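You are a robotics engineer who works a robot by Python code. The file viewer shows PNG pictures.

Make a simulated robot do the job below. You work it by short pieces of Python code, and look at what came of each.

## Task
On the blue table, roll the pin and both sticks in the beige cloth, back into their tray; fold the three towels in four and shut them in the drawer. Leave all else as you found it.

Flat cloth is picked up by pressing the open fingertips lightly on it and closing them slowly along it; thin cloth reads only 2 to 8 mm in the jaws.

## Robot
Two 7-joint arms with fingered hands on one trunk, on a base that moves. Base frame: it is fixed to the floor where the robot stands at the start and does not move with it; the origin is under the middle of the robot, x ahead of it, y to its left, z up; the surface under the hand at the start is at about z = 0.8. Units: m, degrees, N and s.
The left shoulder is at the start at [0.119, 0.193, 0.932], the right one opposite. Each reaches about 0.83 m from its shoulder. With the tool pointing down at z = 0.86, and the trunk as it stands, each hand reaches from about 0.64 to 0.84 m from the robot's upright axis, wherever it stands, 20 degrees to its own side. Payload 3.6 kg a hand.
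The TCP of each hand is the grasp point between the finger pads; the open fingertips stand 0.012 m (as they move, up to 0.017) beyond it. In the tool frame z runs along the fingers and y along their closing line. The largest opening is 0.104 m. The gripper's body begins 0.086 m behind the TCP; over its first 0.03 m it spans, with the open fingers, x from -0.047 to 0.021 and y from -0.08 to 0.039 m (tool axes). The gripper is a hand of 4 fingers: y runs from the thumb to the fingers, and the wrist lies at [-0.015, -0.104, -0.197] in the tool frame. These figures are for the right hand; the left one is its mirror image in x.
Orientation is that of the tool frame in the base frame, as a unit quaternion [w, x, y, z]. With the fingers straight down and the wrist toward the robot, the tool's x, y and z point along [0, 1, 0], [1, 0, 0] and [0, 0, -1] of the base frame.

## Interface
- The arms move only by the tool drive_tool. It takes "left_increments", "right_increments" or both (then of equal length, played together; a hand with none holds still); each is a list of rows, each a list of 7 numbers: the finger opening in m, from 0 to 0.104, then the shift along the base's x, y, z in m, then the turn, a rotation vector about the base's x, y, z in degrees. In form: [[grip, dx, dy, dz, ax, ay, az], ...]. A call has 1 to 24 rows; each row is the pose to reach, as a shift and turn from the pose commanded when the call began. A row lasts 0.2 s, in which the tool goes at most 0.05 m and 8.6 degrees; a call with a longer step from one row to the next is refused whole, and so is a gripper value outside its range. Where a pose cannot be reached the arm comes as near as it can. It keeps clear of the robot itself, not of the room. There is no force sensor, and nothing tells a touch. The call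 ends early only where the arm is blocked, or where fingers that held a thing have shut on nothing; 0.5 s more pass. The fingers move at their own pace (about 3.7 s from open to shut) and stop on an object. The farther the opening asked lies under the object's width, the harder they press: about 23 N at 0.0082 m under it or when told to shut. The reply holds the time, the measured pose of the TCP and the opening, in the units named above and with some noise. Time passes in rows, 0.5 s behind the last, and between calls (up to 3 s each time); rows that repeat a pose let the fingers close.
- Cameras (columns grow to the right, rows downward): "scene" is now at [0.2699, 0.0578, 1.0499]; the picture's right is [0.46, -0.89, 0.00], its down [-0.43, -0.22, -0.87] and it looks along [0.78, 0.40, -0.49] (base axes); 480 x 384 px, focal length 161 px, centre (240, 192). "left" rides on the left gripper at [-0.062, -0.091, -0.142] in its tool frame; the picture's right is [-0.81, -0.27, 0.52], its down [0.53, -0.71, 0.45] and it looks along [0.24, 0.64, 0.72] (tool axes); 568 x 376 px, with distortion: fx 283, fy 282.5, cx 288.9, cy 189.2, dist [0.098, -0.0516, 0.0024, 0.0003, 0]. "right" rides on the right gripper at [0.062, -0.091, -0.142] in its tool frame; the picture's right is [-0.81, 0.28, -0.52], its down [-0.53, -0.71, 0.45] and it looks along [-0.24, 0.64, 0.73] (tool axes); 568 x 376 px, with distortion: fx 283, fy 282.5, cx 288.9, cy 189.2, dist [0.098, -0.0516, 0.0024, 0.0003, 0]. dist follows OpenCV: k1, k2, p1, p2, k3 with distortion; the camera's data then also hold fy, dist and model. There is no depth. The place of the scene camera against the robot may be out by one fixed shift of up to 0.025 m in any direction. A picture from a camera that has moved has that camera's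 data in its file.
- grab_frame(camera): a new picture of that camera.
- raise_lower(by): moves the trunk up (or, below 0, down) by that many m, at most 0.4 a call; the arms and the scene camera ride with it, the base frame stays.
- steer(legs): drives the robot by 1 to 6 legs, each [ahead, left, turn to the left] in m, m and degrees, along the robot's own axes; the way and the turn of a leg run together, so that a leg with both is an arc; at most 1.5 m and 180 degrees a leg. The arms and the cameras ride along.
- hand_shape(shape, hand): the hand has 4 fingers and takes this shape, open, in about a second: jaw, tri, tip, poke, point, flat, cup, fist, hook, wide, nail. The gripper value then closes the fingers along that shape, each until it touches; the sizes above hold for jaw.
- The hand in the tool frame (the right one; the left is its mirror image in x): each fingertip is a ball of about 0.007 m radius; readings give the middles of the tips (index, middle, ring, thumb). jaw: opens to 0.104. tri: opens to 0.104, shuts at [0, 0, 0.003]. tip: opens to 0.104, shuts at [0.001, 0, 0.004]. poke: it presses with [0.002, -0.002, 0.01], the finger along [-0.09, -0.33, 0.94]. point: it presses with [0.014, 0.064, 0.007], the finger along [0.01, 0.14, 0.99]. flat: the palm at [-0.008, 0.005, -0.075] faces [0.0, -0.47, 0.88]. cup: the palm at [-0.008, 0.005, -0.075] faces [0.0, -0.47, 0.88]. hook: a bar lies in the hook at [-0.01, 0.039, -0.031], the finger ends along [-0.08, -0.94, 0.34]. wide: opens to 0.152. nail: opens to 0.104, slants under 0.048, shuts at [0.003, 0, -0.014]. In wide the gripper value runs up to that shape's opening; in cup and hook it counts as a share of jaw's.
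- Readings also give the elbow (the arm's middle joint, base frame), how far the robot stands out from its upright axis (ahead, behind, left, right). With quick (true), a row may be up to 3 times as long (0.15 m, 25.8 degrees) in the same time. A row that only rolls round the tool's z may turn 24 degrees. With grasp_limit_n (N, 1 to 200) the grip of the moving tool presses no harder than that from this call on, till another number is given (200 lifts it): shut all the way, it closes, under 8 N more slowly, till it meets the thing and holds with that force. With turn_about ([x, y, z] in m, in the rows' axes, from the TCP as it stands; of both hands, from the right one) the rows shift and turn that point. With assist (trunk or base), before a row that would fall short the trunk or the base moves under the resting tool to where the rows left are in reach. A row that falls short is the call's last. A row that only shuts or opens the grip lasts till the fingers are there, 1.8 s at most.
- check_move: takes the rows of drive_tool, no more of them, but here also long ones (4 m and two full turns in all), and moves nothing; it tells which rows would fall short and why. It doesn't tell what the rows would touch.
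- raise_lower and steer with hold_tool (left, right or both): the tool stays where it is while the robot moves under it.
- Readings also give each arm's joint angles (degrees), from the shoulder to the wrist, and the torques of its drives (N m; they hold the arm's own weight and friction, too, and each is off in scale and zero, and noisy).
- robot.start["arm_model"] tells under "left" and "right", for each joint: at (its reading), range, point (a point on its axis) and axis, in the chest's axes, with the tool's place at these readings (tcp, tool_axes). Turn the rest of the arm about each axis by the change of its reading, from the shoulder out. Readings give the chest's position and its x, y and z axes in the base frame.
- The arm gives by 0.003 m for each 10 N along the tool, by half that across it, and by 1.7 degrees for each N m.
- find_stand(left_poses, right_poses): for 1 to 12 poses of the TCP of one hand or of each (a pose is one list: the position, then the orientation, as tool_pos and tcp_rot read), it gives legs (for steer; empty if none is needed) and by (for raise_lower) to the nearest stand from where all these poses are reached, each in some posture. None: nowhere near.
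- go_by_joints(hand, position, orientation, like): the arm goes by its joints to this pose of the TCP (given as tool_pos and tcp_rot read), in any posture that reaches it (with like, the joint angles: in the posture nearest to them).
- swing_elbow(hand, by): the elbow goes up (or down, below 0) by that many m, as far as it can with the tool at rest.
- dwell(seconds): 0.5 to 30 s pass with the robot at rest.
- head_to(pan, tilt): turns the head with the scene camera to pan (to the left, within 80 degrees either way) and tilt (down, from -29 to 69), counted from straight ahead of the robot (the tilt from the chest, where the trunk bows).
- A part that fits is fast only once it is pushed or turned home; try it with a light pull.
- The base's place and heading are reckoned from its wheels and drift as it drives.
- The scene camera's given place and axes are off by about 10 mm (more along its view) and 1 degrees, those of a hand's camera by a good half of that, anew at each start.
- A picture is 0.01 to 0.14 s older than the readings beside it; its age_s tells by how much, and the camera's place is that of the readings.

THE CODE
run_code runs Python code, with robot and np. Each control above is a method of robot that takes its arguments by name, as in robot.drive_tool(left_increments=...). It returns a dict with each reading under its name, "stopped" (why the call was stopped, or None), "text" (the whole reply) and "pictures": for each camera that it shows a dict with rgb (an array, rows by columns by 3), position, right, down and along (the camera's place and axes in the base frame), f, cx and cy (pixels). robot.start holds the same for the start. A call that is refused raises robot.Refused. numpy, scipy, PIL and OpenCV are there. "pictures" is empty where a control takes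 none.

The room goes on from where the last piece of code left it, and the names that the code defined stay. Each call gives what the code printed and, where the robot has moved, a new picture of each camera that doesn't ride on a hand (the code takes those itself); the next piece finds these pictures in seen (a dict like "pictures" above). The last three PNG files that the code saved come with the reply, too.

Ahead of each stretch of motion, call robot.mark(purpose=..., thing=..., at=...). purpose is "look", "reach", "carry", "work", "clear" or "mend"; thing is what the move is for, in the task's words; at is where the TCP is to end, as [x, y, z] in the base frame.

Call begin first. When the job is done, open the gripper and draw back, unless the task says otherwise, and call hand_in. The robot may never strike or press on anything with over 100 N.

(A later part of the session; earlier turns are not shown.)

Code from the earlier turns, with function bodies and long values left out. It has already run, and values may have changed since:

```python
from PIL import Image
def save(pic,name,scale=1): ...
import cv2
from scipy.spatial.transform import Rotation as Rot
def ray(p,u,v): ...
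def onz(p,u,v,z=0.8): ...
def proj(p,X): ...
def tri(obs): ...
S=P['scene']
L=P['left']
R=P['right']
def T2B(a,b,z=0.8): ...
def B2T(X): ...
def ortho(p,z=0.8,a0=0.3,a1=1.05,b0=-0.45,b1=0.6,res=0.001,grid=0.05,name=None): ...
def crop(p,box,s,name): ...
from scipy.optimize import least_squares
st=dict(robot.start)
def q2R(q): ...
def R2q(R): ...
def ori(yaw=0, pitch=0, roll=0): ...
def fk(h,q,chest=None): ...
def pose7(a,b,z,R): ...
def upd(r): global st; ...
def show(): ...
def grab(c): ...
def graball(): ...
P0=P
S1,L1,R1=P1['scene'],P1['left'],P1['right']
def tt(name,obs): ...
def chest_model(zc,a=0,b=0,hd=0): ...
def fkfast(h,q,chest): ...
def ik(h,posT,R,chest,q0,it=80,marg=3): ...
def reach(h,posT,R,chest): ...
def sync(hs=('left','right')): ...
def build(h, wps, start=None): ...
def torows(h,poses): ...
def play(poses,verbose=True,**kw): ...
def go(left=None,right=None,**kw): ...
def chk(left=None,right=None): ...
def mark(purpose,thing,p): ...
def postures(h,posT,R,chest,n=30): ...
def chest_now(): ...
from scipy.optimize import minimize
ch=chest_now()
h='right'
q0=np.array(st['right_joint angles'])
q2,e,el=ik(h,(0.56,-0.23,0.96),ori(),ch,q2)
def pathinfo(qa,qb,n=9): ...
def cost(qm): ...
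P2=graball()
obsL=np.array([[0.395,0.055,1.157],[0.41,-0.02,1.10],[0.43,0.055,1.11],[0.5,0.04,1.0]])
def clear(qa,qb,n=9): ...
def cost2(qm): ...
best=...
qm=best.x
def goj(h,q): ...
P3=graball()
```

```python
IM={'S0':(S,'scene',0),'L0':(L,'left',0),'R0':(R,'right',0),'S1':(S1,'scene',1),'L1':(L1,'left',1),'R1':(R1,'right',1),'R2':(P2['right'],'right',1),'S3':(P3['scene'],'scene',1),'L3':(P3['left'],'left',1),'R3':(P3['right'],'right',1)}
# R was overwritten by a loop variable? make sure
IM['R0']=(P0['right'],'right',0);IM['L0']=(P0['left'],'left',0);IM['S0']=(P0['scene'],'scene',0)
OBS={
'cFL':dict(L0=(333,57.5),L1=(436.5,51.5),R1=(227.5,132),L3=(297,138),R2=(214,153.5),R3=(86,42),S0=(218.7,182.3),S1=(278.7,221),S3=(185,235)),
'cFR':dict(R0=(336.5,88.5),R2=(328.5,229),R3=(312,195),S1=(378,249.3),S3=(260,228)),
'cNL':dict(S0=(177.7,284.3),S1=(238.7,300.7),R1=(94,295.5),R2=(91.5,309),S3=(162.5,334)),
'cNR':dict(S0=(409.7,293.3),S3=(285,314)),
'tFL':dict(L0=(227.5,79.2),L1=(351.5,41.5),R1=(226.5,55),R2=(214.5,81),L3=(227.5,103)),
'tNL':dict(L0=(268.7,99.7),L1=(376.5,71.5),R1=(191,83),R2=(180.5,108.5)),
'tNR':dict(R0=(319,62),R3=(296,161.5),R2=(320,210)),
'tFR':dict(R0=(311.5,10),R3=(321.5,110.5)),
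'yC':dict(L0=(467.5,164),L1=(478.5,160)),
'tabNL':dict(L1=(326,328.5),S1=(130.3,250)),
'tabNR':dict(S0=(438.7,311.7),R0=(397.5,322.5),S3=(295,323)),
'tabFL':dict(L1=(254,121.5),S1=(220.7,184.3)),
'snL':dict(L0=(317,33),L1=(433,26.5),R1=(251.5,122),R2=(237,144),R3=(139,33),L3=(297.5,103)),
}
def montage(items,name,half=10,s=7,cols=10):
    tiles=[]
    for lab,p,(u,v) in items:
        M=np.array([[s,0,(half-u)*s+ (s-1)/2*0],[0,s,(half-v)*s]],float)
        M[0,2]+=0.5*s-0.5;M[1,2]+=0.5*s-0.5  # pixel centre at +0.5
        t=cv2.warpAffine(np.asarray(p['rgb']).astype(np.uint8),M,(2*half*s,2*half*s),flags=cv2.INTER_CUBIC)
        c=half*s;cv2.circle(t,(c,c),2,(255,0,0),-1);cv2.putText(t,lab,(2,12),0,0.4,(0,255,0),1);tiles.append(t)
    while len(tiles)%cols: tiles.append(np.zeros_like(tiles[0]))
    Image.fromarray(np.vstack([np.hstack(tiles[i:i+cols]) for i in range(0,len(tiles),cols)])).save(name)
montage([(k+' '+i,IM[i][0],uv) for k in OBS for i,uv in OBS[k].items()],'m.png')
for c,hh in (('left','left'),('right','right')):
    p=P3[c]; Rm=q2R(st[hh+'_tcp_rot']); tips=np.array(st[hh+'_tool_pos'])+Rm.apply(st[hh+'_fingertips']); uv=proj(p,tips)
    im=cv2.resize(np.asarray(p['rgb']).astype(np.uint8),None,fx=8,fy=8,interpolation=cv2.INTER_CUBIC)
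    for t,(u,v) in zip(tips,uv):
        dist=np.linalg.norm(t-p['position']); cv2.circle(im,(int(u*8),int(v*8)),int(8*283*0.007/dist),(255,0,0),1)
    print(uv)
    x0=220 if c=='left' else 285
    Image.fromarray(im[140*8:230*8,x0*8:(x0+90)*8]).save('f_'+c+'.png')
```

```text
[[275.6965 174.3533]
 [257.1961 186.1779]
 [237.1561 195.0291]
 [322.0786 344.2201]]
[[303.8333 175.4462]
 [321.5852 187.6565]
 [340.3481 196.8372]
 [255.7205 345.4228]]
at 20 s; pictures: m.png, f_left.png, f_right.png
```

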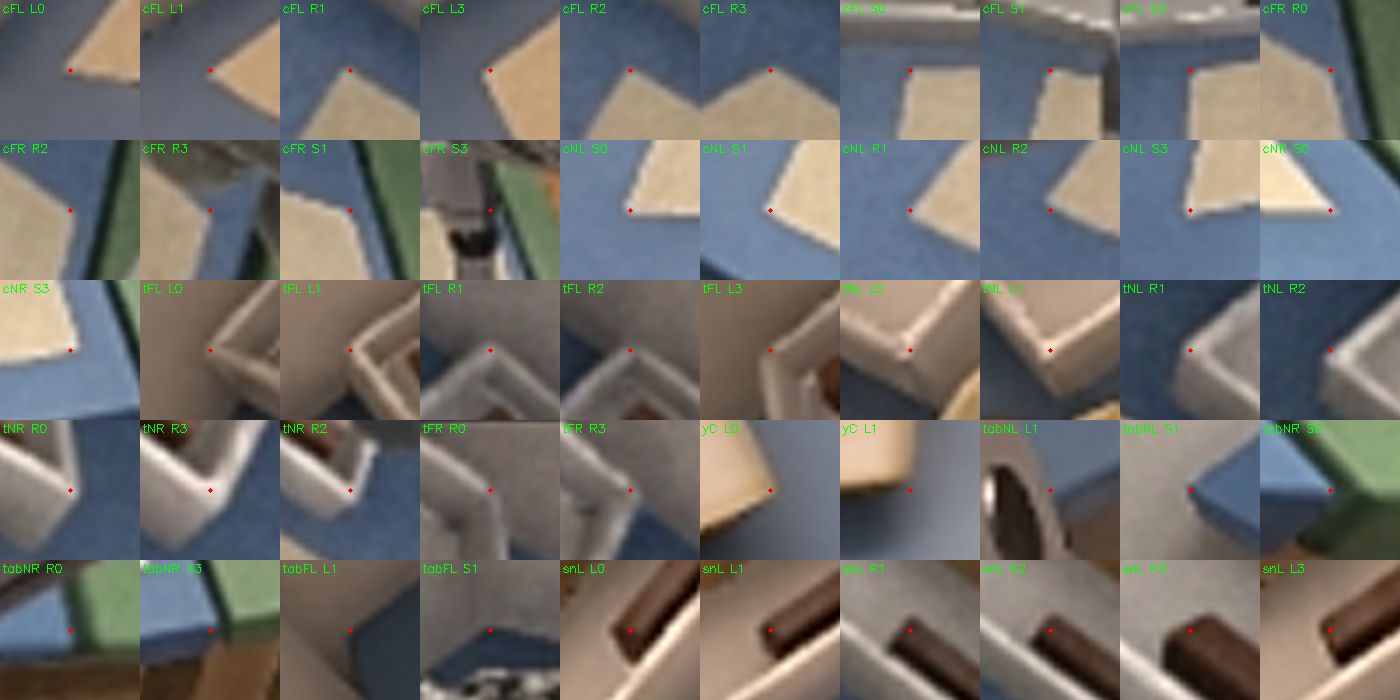

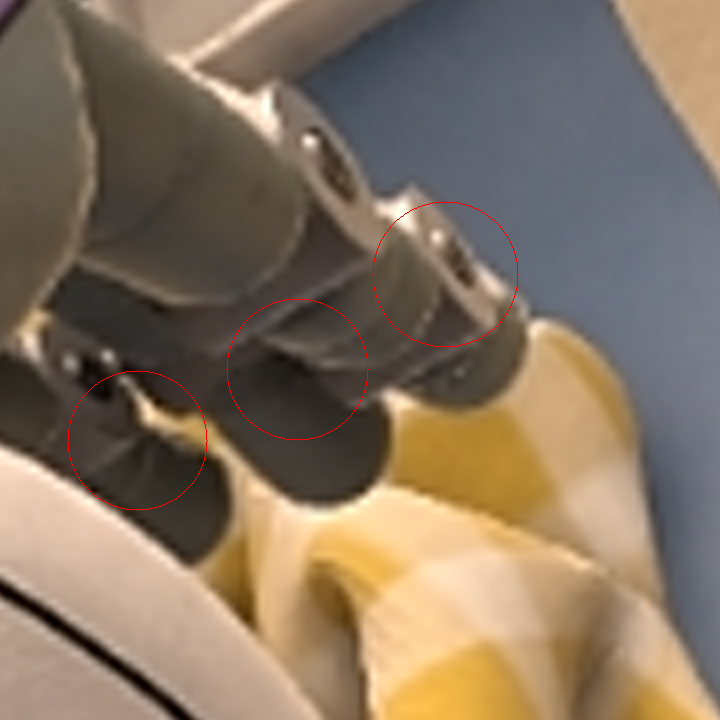

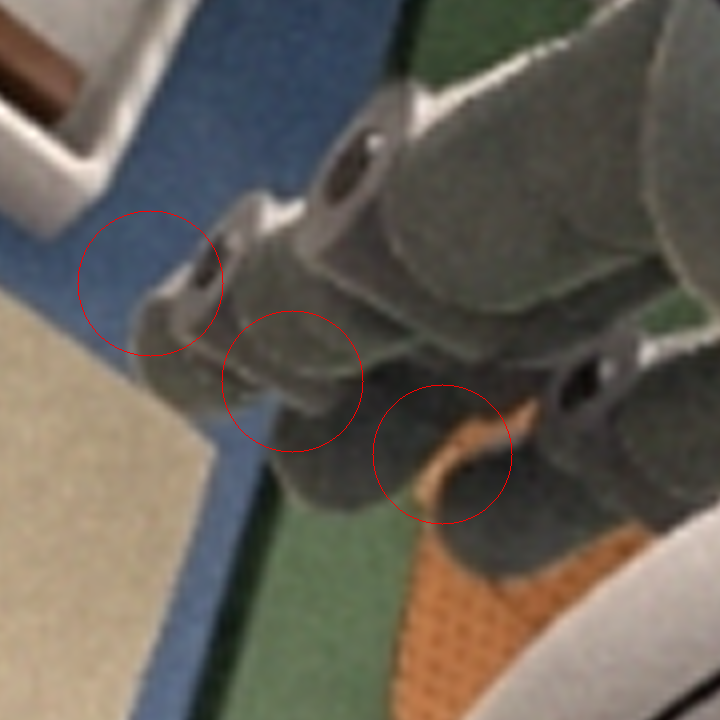

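```python
cor={('cFL','L0'):(-1.1,.3),('cFL','L1'):(-.2,.1),('cFL','R1'):(-.4,-.5),('cFL','L3'):(-1.1,.3),('cFL','R3'):(0,-.3),('cFL','S0'):(-.7,0),('cFL','S1'):(-.8,.1),('cFR','R0'):(0,-.3),('cFR','R2'):(.8,0),('cFR','R3'):(.3,0),('cFR','S1'):(0,-.3),
('cNL','S0'):(-1.1,.4),('cNL','S1'):(-.6,-.1),('cNL','R1'):(-.4,.3),('cNL','R2'):(-.8,-1),('cNL','S3'):(-.8,.7),('cNR','S0'):(.4,.4),('cNR','S3'):(1.3,0),('tNL','L0'):(-.7,0),('tFR','R0'):(.7,1),('yC','L0'):(.4,.3),('yC','L1'):(.4,-.9),('tabNR','R0'):(0,1.4),('tabNR','S3'):(1.4,1.4)}
for (k,i),d in cor.items(): OBS[k][i]=(OBS[k][i][0]+d[0],OBS[k][i][1]+d[1])
del OBS['snL'],OBS['tabNL']
ONPLANE={'cFL':0.002,'cFR':0.002,'cNL':0.002,'cNR':0.002,'tabNR':0,'tabFL':0}
TIPOBS=[]
for c,uvs in (('left',[(220+465/8,140+340/8),(220+320/8,140+437/8),(220+163/8,140+503/8)]),('right',[(285+205/8,140+347/8),(285+343/8,140+443/8),(285+505/8,140+512/8)])):
    # fingertip positions in the tool frame as read at P3
    Rm=q2R(st[c+'_tcp_rot']); tips=np.array(st[c+'_tool_pos'])+Rm.apply(st[c+'_fingertips'])
    for t,uv in zip(tips,uvs): TIPOBS.append((P3[c],c,t,uv))
def corrcam(p,c6,base=None):
    M=np.array([p['right'],p['down'],p['along']]).T
    M2=M@Rot.from_rotvec(c6[3:6]).as_matrix(); pos=np.array(p['position'])+M@c6[:3]
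    if len(c6)>6: pos=pos+T2B(*c6[6:9])
    if base is not None:
        Rb=Rot.from_euler('z',base[2]).as_matrix(); pos=Rb@pos+np.r_[base[:2],0]; M2=Rb@M2
    q=dict(p);q['position']=pos;q['right'],q['down'],q['along']=M2.T; return q
def bundle(tipw=1/1.5,zprior=None,verbose=True):
    names=list(OBS); stands=sorted({v[2] for v in IM.values()}); 
    X0=[tri([(IM[i][0],*uv) for i,uv in OBS[k].items()])[0] for k in names]
    def unpack(x):
        cal={'left':x[0:6],'right':x[6:12],'scene':x[12:21]}; zt=x[21]; 
        bs={s:x[22+3*j:25+3*j] for j,s in enumerate(stands)}; X=x[22+3*len(stands):].reshape(-1,3); return cal,zt,bs,X
    def res(x,det=False):
        cal,zt,bs,X=unpack(x); r=[]; D=[]
        cams={i:corrcam(p,cal[c],bs[s]) for i,(p,c,s) in IM.items()}
        for k,Xk in zip(names,X):
            for i,uv in OBS[k].items():
                e=proj(cams[i],Xk)-uv; r+=list(e/0.7); D.append((k,i,e.round(1)))
            if k in ONPLANE: r.append((Xk[2]-zt-ONPLANE[k])/0.001)
        for p,c,t,uv in TIPOBS:
            e=proj(corrcam(p,cal[c]),t)-uv; r+=list(e*tipw); D.append(('tip',c,e.round(1)))
        for c,sp,sr in (('left',0.005,0.6),('right',0.005,0.6),('scene',0.01,1.0)):
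            r+=list(cal[c][:3]/sp)+list(cal[c][3:6]/np.radians(sr))
        r+=list(cal['scene'][6:9]/0.01)
        for s in stands:
            w=np.array([1e-5,1e-5,1e-5]) if s==stands[-1] else np.array([0.004,0.004,0.008]); r+=list(bs[s]/w)
        if zprior is not None: r.append((zt-zprior)/0.0007)
        return D if det else np.array(r)
    x0=np.r_[np.zeros(21),0.795,np.zeros(3*len(stands)),np.ravel(X0)]
    s=least_squares(res,x0,loss='soft_l1',f_scale=2,x_scale=0.01); cal,zt,bs,X=unpack(s.x)
    cov=np.linalg.inv(s.jac.T@s.jac)
    if verbose:
        print('cost',s.cost,'n',len(s.fun),'zt',zt,'+-',np.sqrt(cov[21,21]))
        for c in cal: print(c,cal[c][:3],np.degrees(cal[c][3:6]),cal[c][6:])
        print(bs)
        for k,Xk in zip(names,X): print(k,B2T(Xk))
        print([d for d in res(s.x,True) if np.abs(d[2]).max()>1.2])
    return cal,zt,bs
bundle(tipw=0);CAL,ZT,BS=bundle()
```

```text
cost 18.01409836445978 n 129 zt 0.7970805126125685 +- 0.004184469240867814
left [ 0.0001 -0.0028 -0.0034] [-0.5892 -0.2433  0.0773] []
right [-0.0026 -0.0011  0.0028] [ 0.0914 -0.0912  0.2284] []
scene [-0.0034  0.0055 -0.0032] [0.2452 0.0492 1.1802] [-0.0113  0.0066 -0.003 ]
{0: array([ 0.0006,  0.0006, -0.0055]), 1: array([-0., -0.,  0.])}
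cFL [0.7623 0.0414 0.7988]
cFR [ 0.7556 -0.3057  0.7993]
cNL [0.399  0.0533 0.799 ]
cNR [ 0.3908 -0.2903  0.7991]
tFL [0.962  0.1395 0.814 ]
tNL [0.8052 0.1503 0.8156]
tNR [ 0.7757 -0.2555  0.8183]
tFR [ 0.9225 -0.2639  0.8215]
yC [0.5048 0.1364 0.8006]
tabNR [ 0.3683 -0.3086  0.7973]
tabFL [0.9725 0.4718 0.797 ]
[('tabNR', 'S3', array([-0.1, -1.4])), ('tip', 'left', array([-1.2, -7.2])), ('tip', 'left', array([-1.3, -7.8])), ('tip', 'left', array([-1.3, -7.3])), ('tip', 'right', array([-2.7, -6.2])), ('tip', 'right', array([-2. , -5.9])), ('tip', 'right', array([-3.2, -5.3]))]
cost 22.073555157929018 n 129 zt 0.796865117037612 +- 0.002574070211374517
left [-0.0014 -0.0093 -0.0007] [-0.8778 -0.2006  0.0121] []
right [-0.0043 -0.0057  0.007 ] [0.0245 0.079  0.3176] []
scene [-0.0008  0.0047 -0.0024] [ 0.1801 -0.0504  1.446 ] [-0.0064  0.008  -0.003 ]
{0: array([ 0.0001,  0.0008, -0.0029]), 1: array([-0., -0.,  0.])}
cFL [0.7671 0.0415 0.7989]
cFR [ 0.7598 -0.3039  0.799 ]
cNL [0.4049 0.055  0.7987]
cNR [ 0.3964 -0.2884  0.7988]
tFL [0.9682 0.1399 0.8126]
tNL [0.8095 0.1503 0.8157]
tNR [ 0.7803 -0.2539  0.8177]
tFR [ 0.9275 -0.2628  0.8205]
yC [0.5066 0.1378 0.8085]
tabNR [ 0.374  -0.3066  0.7969]
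tabFL [0.9759 0.472  0.7968]
[('tabNR', 'S3', array([-0.4, -1.5]))]
at 20 s; pictures: none, as the robot has not moved
```

```python
def grab(c):
    p=robot.grab_frame(camera=c)['pictures'][c]; q=corrcam(p,CAL[c]); q['raw']=p; q['cam']=c; return q
mark('reach','pin',(0.80,-0.085,0.96))
r=upd(robot.steer(legs=[[0.04,0.146,0.4],[0.20,0.0,0.0]]));sync();show()
P4=graball()
for c in P4: save(P4[c],c+'.png',2)
```

```text
left pos [0.7421 0.1901 0.9597] ypr [ 0.5 -0.1  0.1] gap 0.1037 elbow [0.4621 0.3616 0.989 ] q [53.8, 30.3, -24.5, 122.6, 24.1, -101.3, 36.0]
right pos [ 0.8032 -0.0796  0.9594] ypr [0.3 0.1 0.1] gap 0.1037 elbow [ 0.5113 -0.2451  0.993 ] q [62.4, 16.5, -29.5, 106.4, 15.4, -98.9, 32.5]
robot [0.2378 0.0251] 0.1 chest [0.2846 0.0222 1.2228] bow 23.9 travel [-0.445, 0.091] out [0.64, 0.26, 0.41, 0.34] head [-7.9, 30.0] t 23.2 stopped None
at 23 s; pictures: scene, scene.png, left.png, right.png
```

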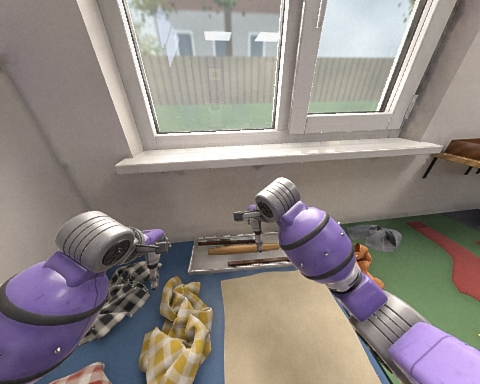

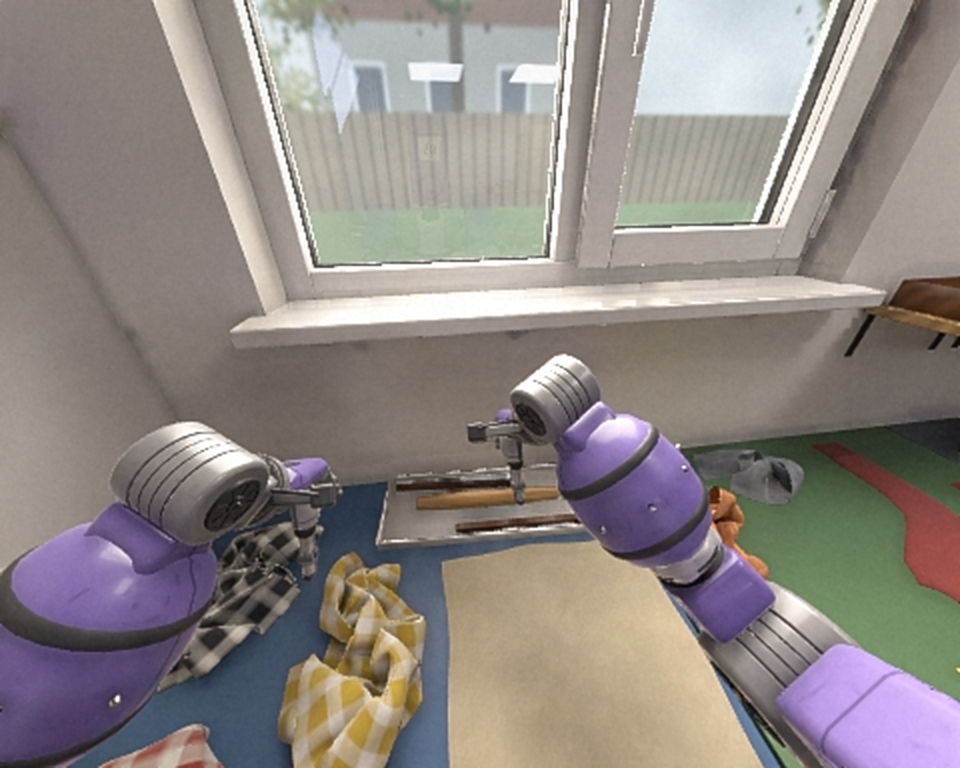

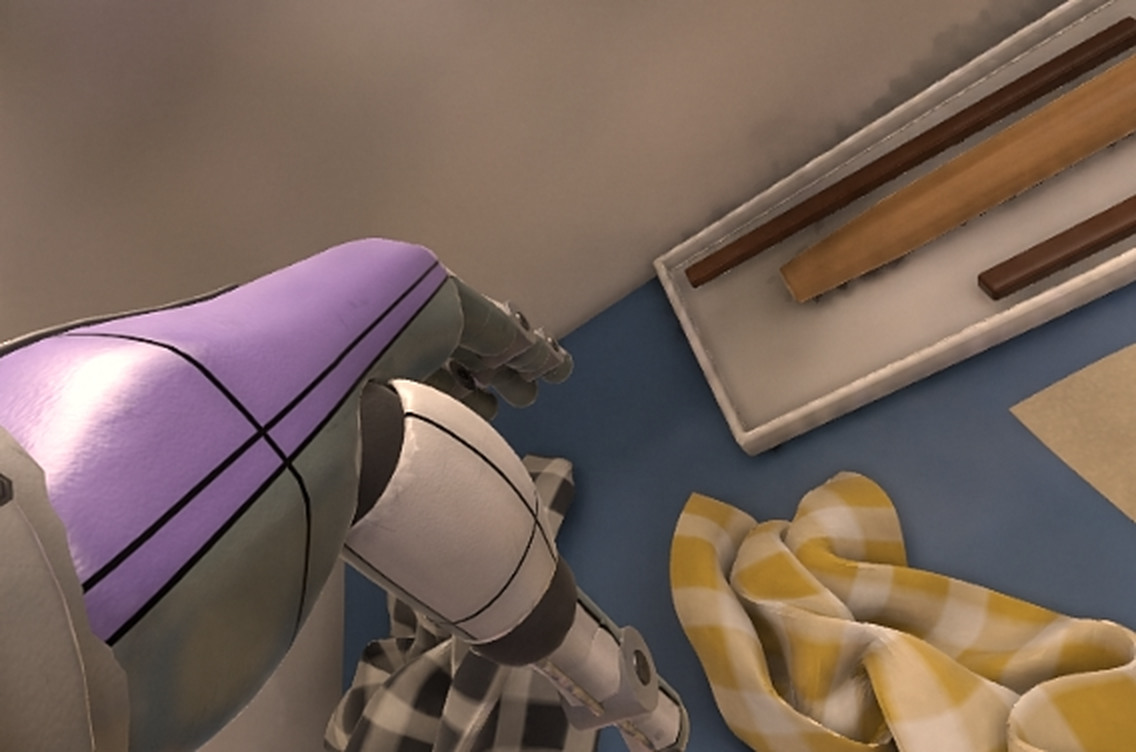

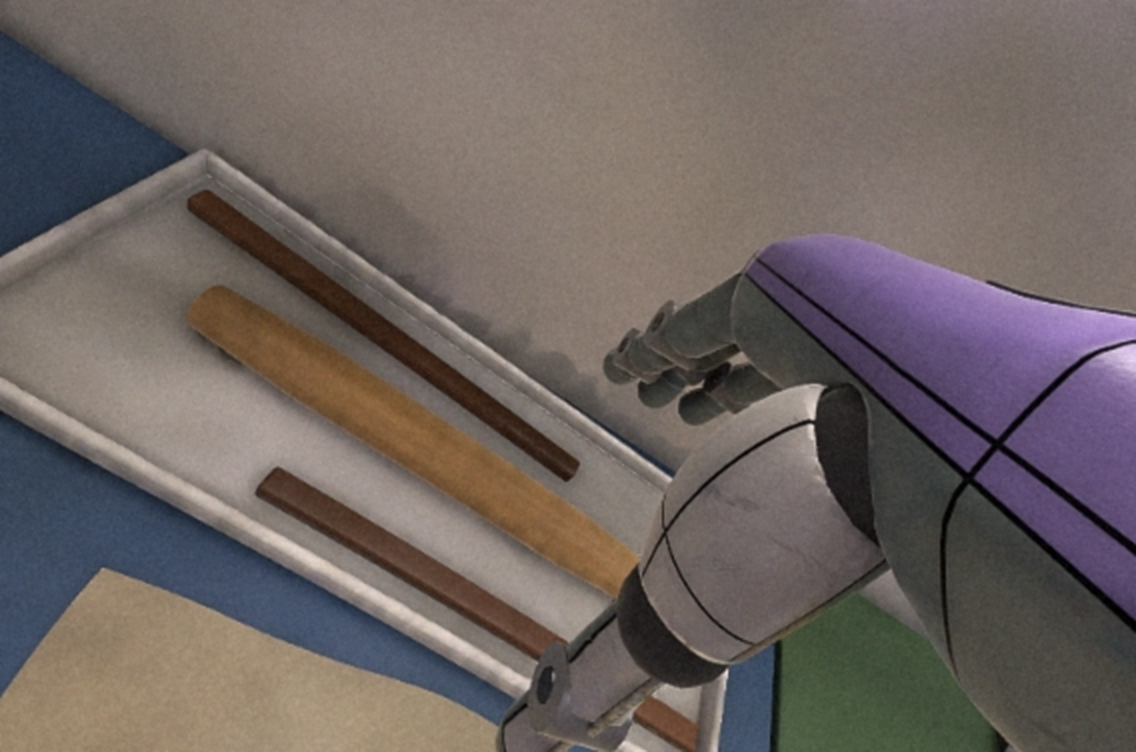

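```python
IM['L4']=(P4['left']['raw'],'left',2);IM['R4']=(P4['right']['raw'],'right',2);IM['S4']=(P4['scene']['raw'],'scene',2)
OBS['cFL'].update(L4=(505,204.5),R4=(51.5,283.5),S4=(220.5,281))
OBS['tFL'].update(L4=(327.5,130.5),R4=(102.5,75));OBS['tNL'].update(L4=(371.5,220.5))
montage([(k+' '+i,IM[i][0],uv) for k in OBS for i,uv in OBS[k].items() if i[1]=='4'],'m.png',s=10,cols=6)
CAL,ZT,BS=bundle()
for c in P4: P4[c]=dict(corrcam(P4[c]['raw'],CAL[c]),raw=P4[c]['raw'],cam=c)
a=ortho(P4['left'],z=0.808,a0=0.74,a1=1.0,b0=-0.3,b1=0.18,res=0.0004,grid=0.02)
b=ortho(P4['right'],z=0.808,a0=0.74,a1=1.0,b0=-0.3,b1=0.18,res=0.0004,grid=0.02)
Image.fromarray(np.vstack([a,b])).save('o.png')
```

```text
cost 26.045204689374476 n 144 zt 0.7964642490528954 +- 0.00215402738348448
left [-0.0015 -0.0074  0.0021] [-0.4782 -0.2653  0.241 ] []
right [-0.0041 -0.0056  0.0085] [0.0677 0.1102 0.4372] []
scene [ 0.0005  0.0055 -0.0028] [0.2343 0.011  1.5142] [-0.0051  0.009  -0.0033]
{0: array([ 0.0003, -0.0003,  0.001 ]), 1: array([-0.0001, -0.0023,  0.0051]), 2: array([-0.,  0., -0.])}
cFL [0.7675 0.0427 0.7986]
cFR [ 0.761  -0.3027  0.7987]
cNL [0.4051 0.0549 0.7984]
cNR [ 0.3976 -0.2882  0.7984]
tFL [0.9635 0.1417 0.8162]
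tNL [0.8083 0.1515 0.8164]
tNR [ 0.7805 -0.2523  0.8181]
tFR [ 0.9261 -0.2605  0.8216]
yC [0.5082 0.1385 0.8045]
tabNR [ 0.3754 -0.3065  0.7963]
tabFL [0.9782 0.474  0.7965]
[('tNL', 'R2', array([0.3, 1.3])), ('tabNR', 'S3', array([-0.6, -1.6]))]
at 23 s; pictures: m.png, o.png
```

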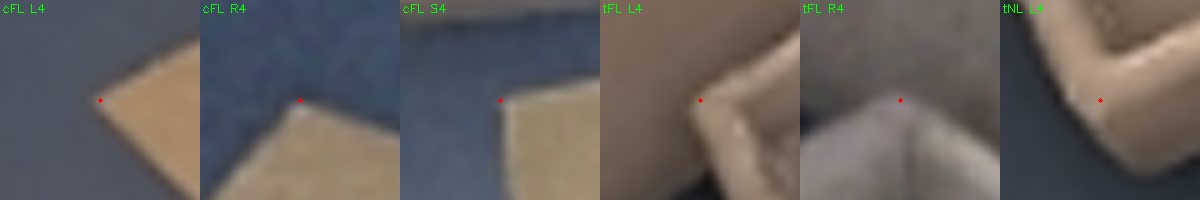

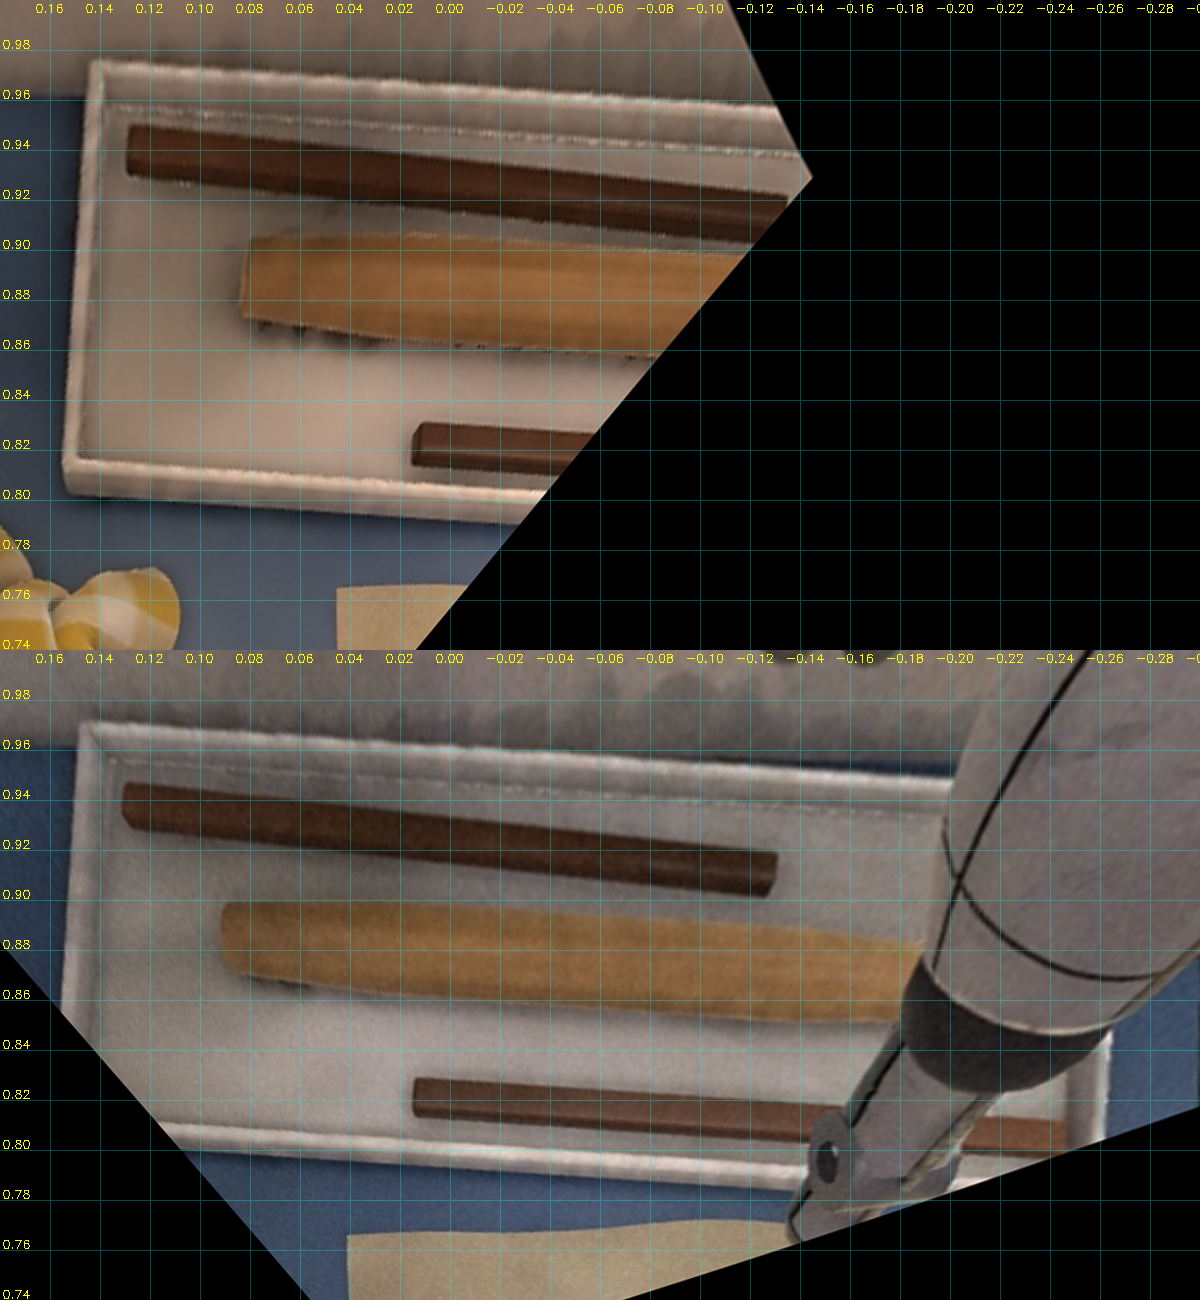

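```python
mark('reach','pin',(0.871,-0.057,0.8185))
Rp=ori(yaw=-3.6)
w=[((0.866,-0.059,0.90),Rp,0.052,5,'i'),((0.871,-0.057,0.858),Rp,0.052,4,'o')]
chk(right=w+[((0.871,-0.057,0.8185),Rp,0.052,4,'o')])
go(right=w); print(st['right_fingertips'])
def look(cams=('left','right'),s=2):
    out={}
    for c in cams:
        out[c]=grab(c); save(out[c],c+'.png',s if c!='scene' else 2.5)
    return out
P5=look()
```

```text
every row is in reach
right fingertips at the last pose, as now bent (base frame): [[0.865, 0.343, 0.816], [0.872, 0.327, 0.815], [0.878, 0.312, 0.819], [0.758, 0.295, 0.817]]
left pos [0.7419 0.1902 0.96  ] ypr [ 0.5 -0.1  0.1] gap 0.1037 elbow [0.4625 0.3625 0.99  ] q [53.7, 30.3, -24.5, 122.5, 24.0, -101.2, 36.0]
right pos [ 0.8707 -0.0569  0.859 ] ypr [-3.2  0.1 -0.1] gap 0.0509 elbow [ 0.5235 -0.2143  0.997 ] q [64.9, 11.3, -37.3, 79.0, 10.0, -76.8, 37.3]
robot [0.2381 0.025 ] 0.1 chest [0.2841 0.0222 1.2233] bow 23.8 travel [-0.445, 0.091] out [0.69, 0.26, 0.41, 0.31] head [-7.9, 30.0] t 25.5 stopped None
right err mm [-0.3  0.1  1. ]
[[0.0069, 0.0327, 0.0043], [-0.0105, 0.0329, 0.0036], [-0.0264, 0.0347, -0.0001], [0.0004, -0.0331, 0.0035]]
at 25 s; pictures: scene, left.png, right.png
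```

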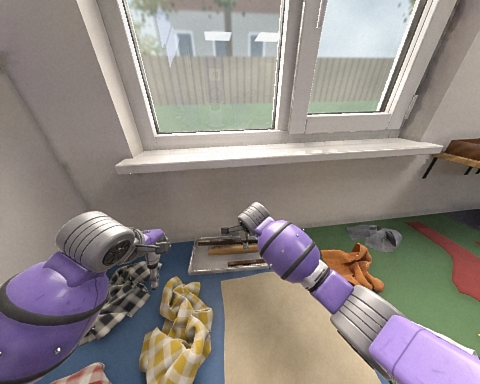

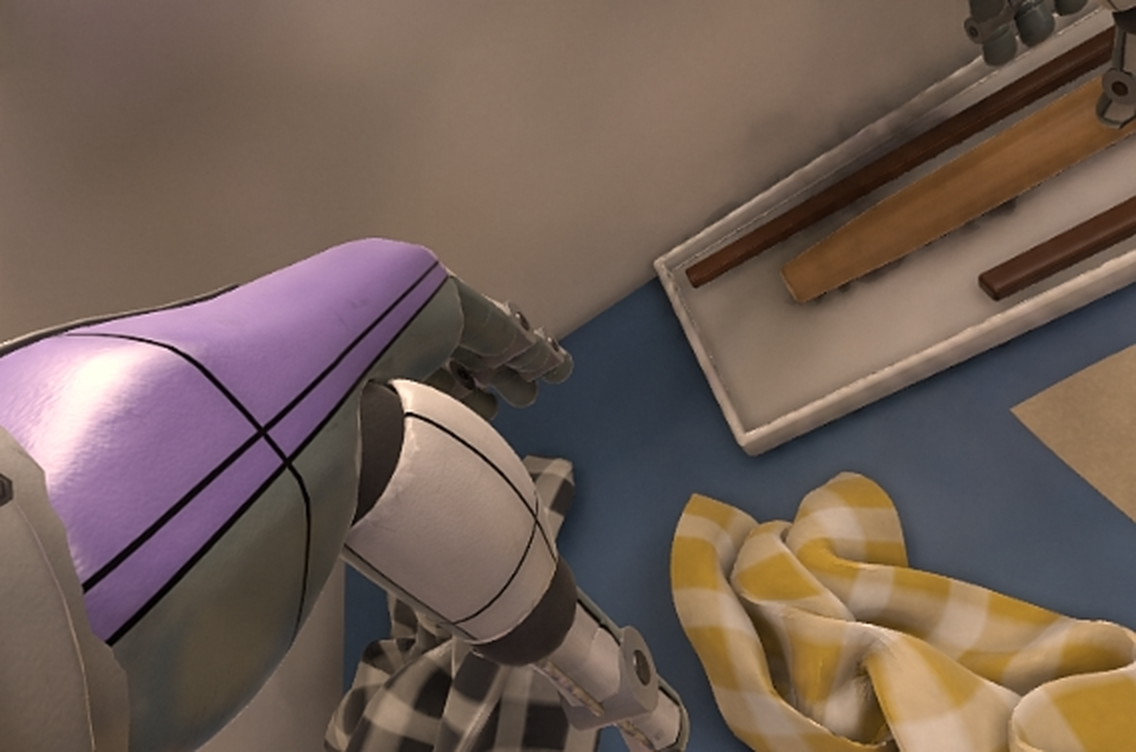

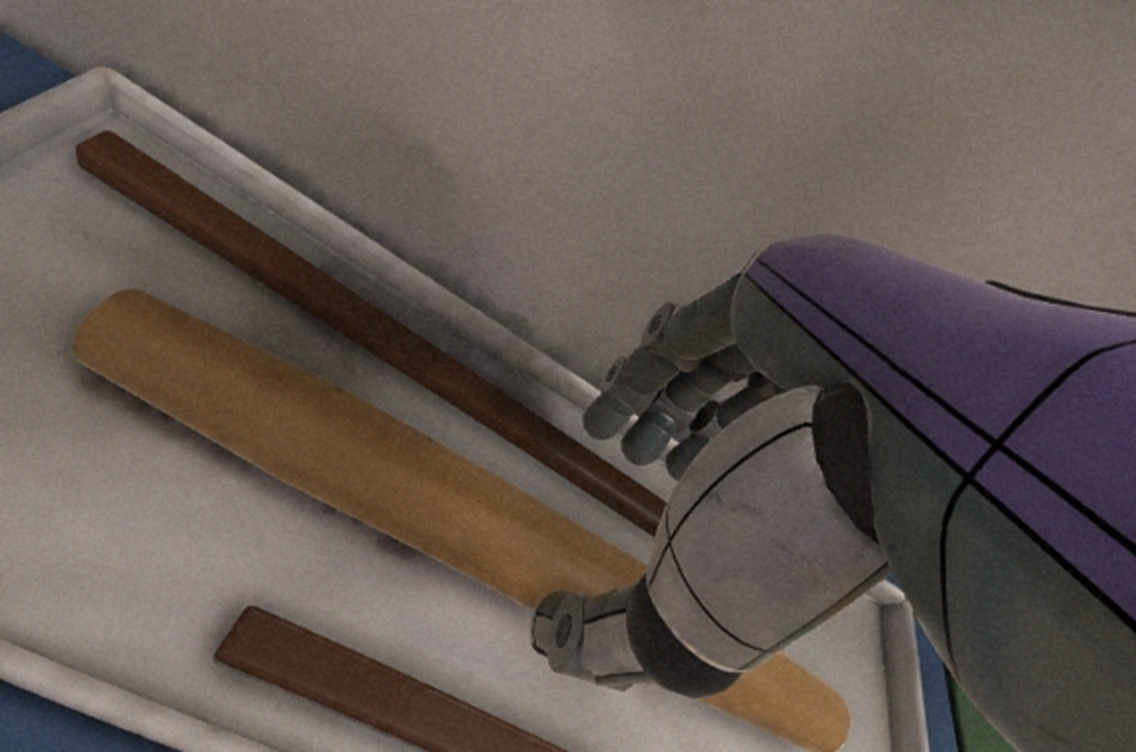

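```python
def tipsT(h): return B2T(np.array(st[h+'_tool_pos'])+q2R(st[h+'_tcp_rot']).apply(st[h+'_fingertips']))
def overlay(p,balls=(),lines=(),s=2,name='ov.png',box=None):
    im=cv2.resize(np.asarray(p['rgb']).astype(np.uint8),None,fx=s,fy=s,interpolation=cv2.INTER_CUBIC)
    for t,rad,col in balls:
        X=T2B(*t);u,v=proj(p,X);dist=(X-p['position'])@p['along']
        if u>-1000: cv2.circle(im,(int(u*s),int(v*s)),max(2,int(s*p['f']*rad/dist)),col,1)
    for pts,col in lines:
        pts=np.array(pts,float); dense=np.vstack([np.linspace(pts[i],pts[i+1],12) for i in range(len(pts)-1)])
        uv=proj(p,T2B(*dense.T));uv=uv[uv[:,0]>-1000]; cv2.polylines(im,[(uv*s).astype(np.int32)],False,col,1)
    if box: im=im[box[1]*s:box[3]*s,box[0]*s:box[2]*s]
    Image.fromarray(im).save(name)
tp=tipsT('right');print(tp)
balls=[(t,0.007,(255,0,0)) for t in tp]+[(t-[0,0,0.04],0.007,(0,255,0)) for t in tp]
overlay(P5['right'],balls,s=3,box=(150,140,480,376),name='ov.png')
overlay(P5['left'],balls,s=6,box=(440,0,568,130),name='ov2.png')
ortho(P5['right'],z=0.808,a0=0.76,a1=1.0,b0=-0.3,b1=0.18,res=0.0004,grid=0.02,name='o.png');
```

```text
[[ 0.9038 -0.0519  0.8547]
 [ 0.903  -0.0693  0.8555]
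 [ 0.9039 -0.0852  0.8592]
 [ 0.8377 -0.0547  0.8555]]
at 25 s; pictures: ov.png, ov2.png, o.png
```

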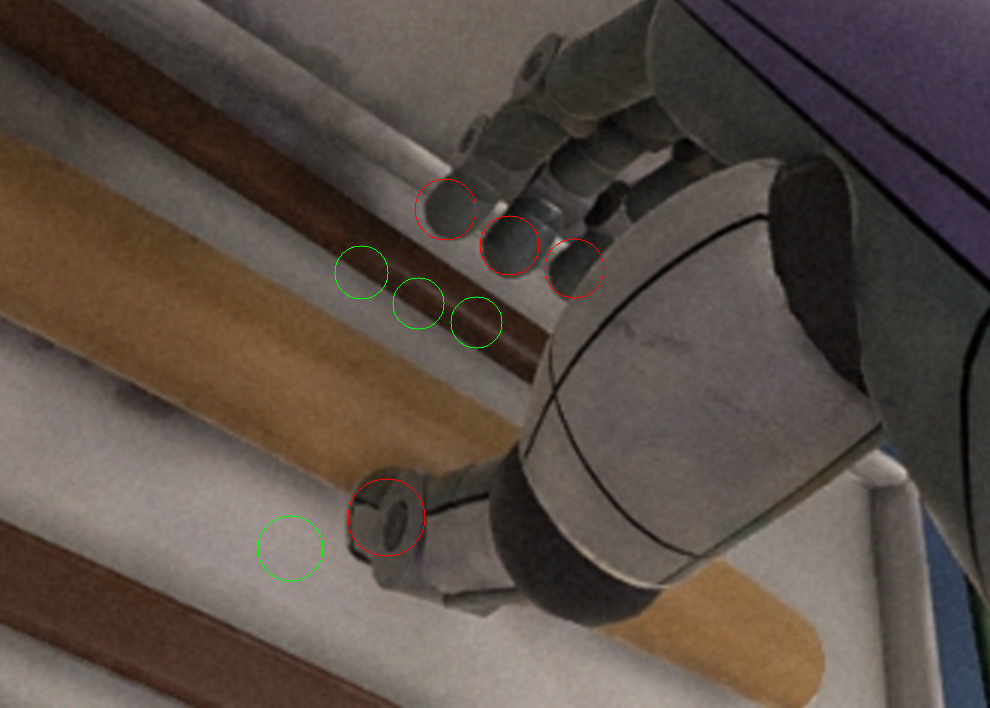

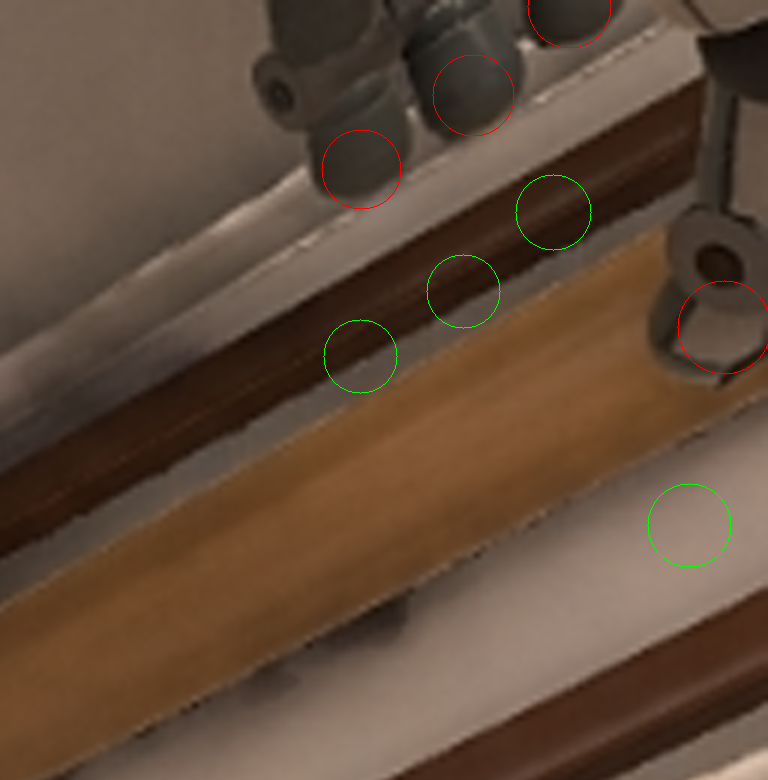

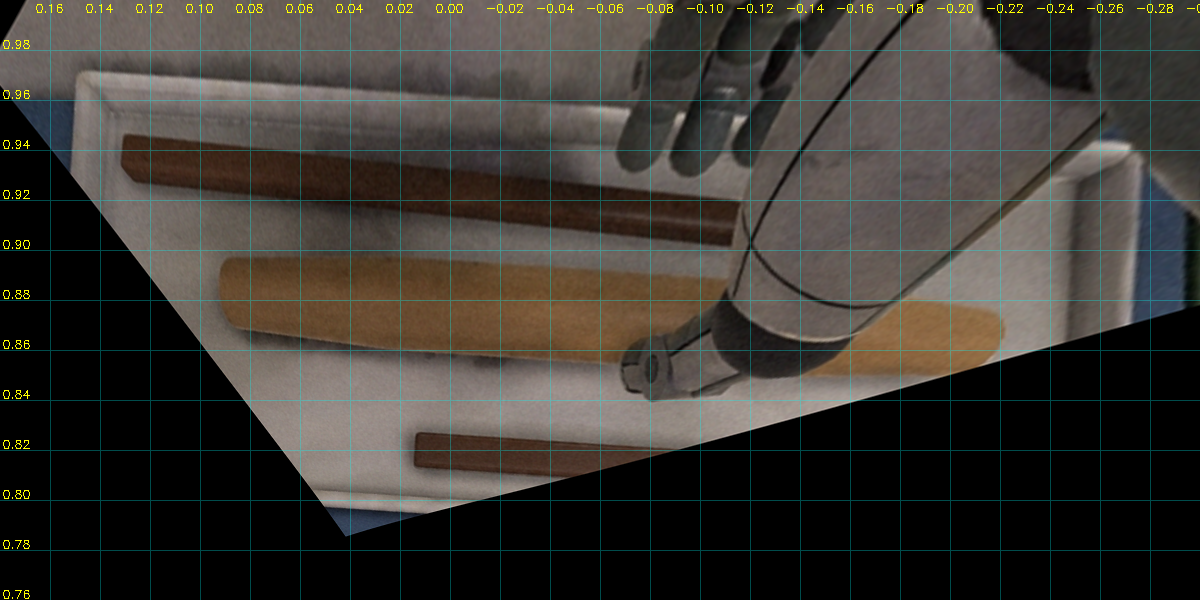

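```python
go(right=[((0.869,-0.057,0.8175),Rp,0.052,4,'o'),(None,None,0.02,1)]); print(st['right_fingertips'],st['right_joint torques'])
mark('carry','pin',(0.63,-0.124,0.818))
go(right=[((0.866,-0.058,0.86),Rp,None,4,'i')]); print(st['right_fingertips'],st['right_joint torques'])
P6=look()
```

```text
left pos [0.742  0.1901 0.9601] ypr [ 0.5 -0.1  0.1] gap 0.1037 elbow [0.4625 0.3625 0.99  ] q [53.7, 30.3, -24.5, 122.5, 24.1, -101.2, 36.0]
right pos [ 0.8689 -0.0571  0.8172] ypr [-3.4  0.1 -0.1] gap 0.024 elbow [ 0.5135 -0.2097  0.987 ] q [62.3, 10.5, -38.0, 74.4, 8.0, -70.5, 38.1]
robot [0.2381 0.025 ] 0.1 chest [0.2842 0.0222 1.2233] bow 23.8 travel [-0.445, 0.091] out [0.68, 0.26, 0.41, 0.31] head [-7.9, 30.0] t 28.0 stopped None
right err mm [-0.1 -0.1 -0.3]
[[0.0057, 0.0191, 0.0043], [-0.0108, 0.018, 0.0029], [-0.0282, 0.0186, 0.0003], [0.0016, -0.0193, 0.0029]] [15.13, -1.34, 2.59, 5.54, -0.37, 0.74, 0.07]
left pos [0.7418 0.1901 0.9599] ypr [ 0.5 -0.1  0.1] gap 0.1037 elbow [0.4621 0.3616 0.99  ] q [53.6, 30.3, -24.5, 122.5, 24.1, -101.2, 36.0]
right pos [ 0.8653 -0.0577  0.8604] ypr [-3.2  0.1 -0.1] gap 0.025 elbow [ 0.5199 -0.2149  0.994 ] q [63.9, 11.4, -36.5, 80.9, 9.5, -77.9, 37.1]
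robot [0.2381 0.025 ] 0.1 chest [0.2841 0.0222 1.2233] bow 23.8 travel [-0.445, 0.091] out [0.68, 0.26, 0.41, 0.31] head [-7.9, 30.0] t 29.2 stopped None
right err mm [-0.7  0.3  0.4]
[[0.0057, 0.0191, 0.0043], [-0.0108, 0.018, 0.0029], [-0.028, 0.0193, 0.0], [0.0013, -0.019, 0.0031]] [15.58, -0.25, 2.85, 5.28, -0.34, 0.71, 0.04]
at 29 s; pictures: scene, left.png, right.png
```

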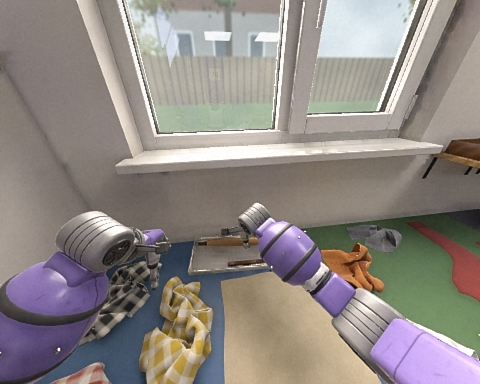

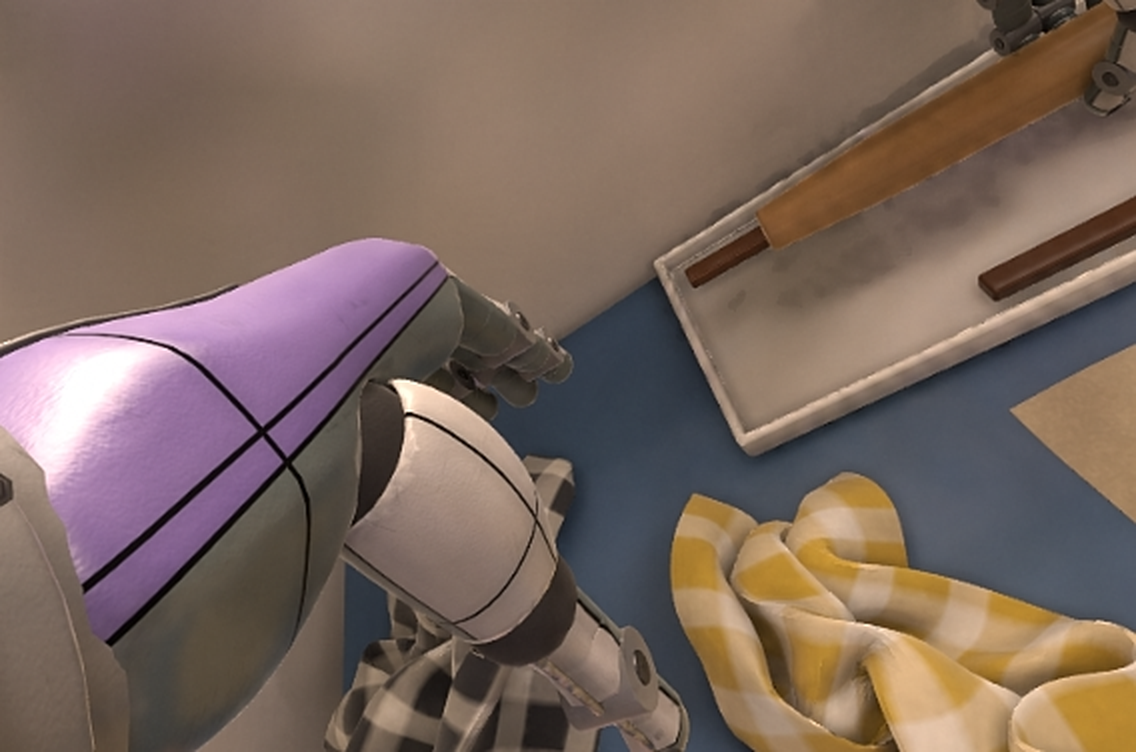

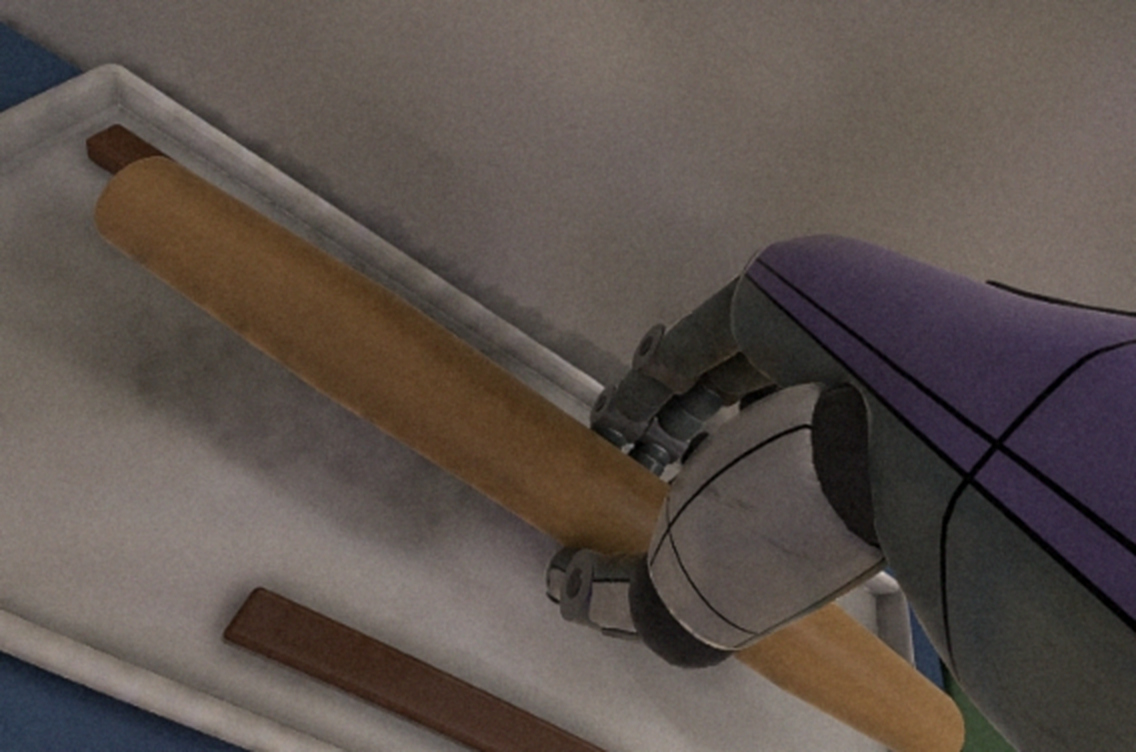

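```python
e1=tt('pin left end',[(P6['left'],767/2,230/2),(P6['right'],132/2,196/2)])
print(B2T(onz(P6['right'],935/2,720/2,e1[2])))
Rc=ori(yaw=-1.5)
go(right=[((0.66,-0.115,0.855),Rc,None,7,'i'),((0.632,-0.122,0.835),Rc,None,2),((0.63,-0.122,0.8165),Rc,None,4,'o')]); print(st['right_fingertips'],st['right_joint torques'])
P7=look(('right','scene'))
```

```text
pin left end [0.8827 0.0813 0.8648] [0.001 0.001]
[ 0.8522 -0.1943  0.8648]
left pos [0.7418 0.1901 0.96  ] ypr [ 0.5 -0.1  0.1] gap 0.1037 elbow [0.4621 0.3616 0.99  ] q [53.7, 30.3, -24.5, 122.5, 24.0, -101.2, 36.0]
right pos [ 0.6299 -0.1221  0.8166] ypr [-1.3  0.1  0.1] gap 0.0246 elbow [ 0.3324 -0.3426  0.955 ] q [25.0, 36.5, -34.7, 131.1, 3.2, -82.4, 49.2]
robot [0.2381 0.025 ] 0.1 chest [0.2841 0.0222 1.2233] bow 23.8 travel [-0.445, 0.091] out [0.57, 0.26, 0.41, 0.44] head [-7.9, 30.0] t 32.2 stopped None
right err mm [-0.1 -0.1  0.1]
[[0.0058, 0.0173, 0.0032], [-0.0112, 0.0172, 0.0035], [-0.028, 0.0193, 0.0], [0.0001, -0.0203, 0.0032]] [6.57, 3.53, 2.91, 5.32, -0.54, 0.67, 0.07]
at 32 s; pictures: scene, right.png, scene.png
```

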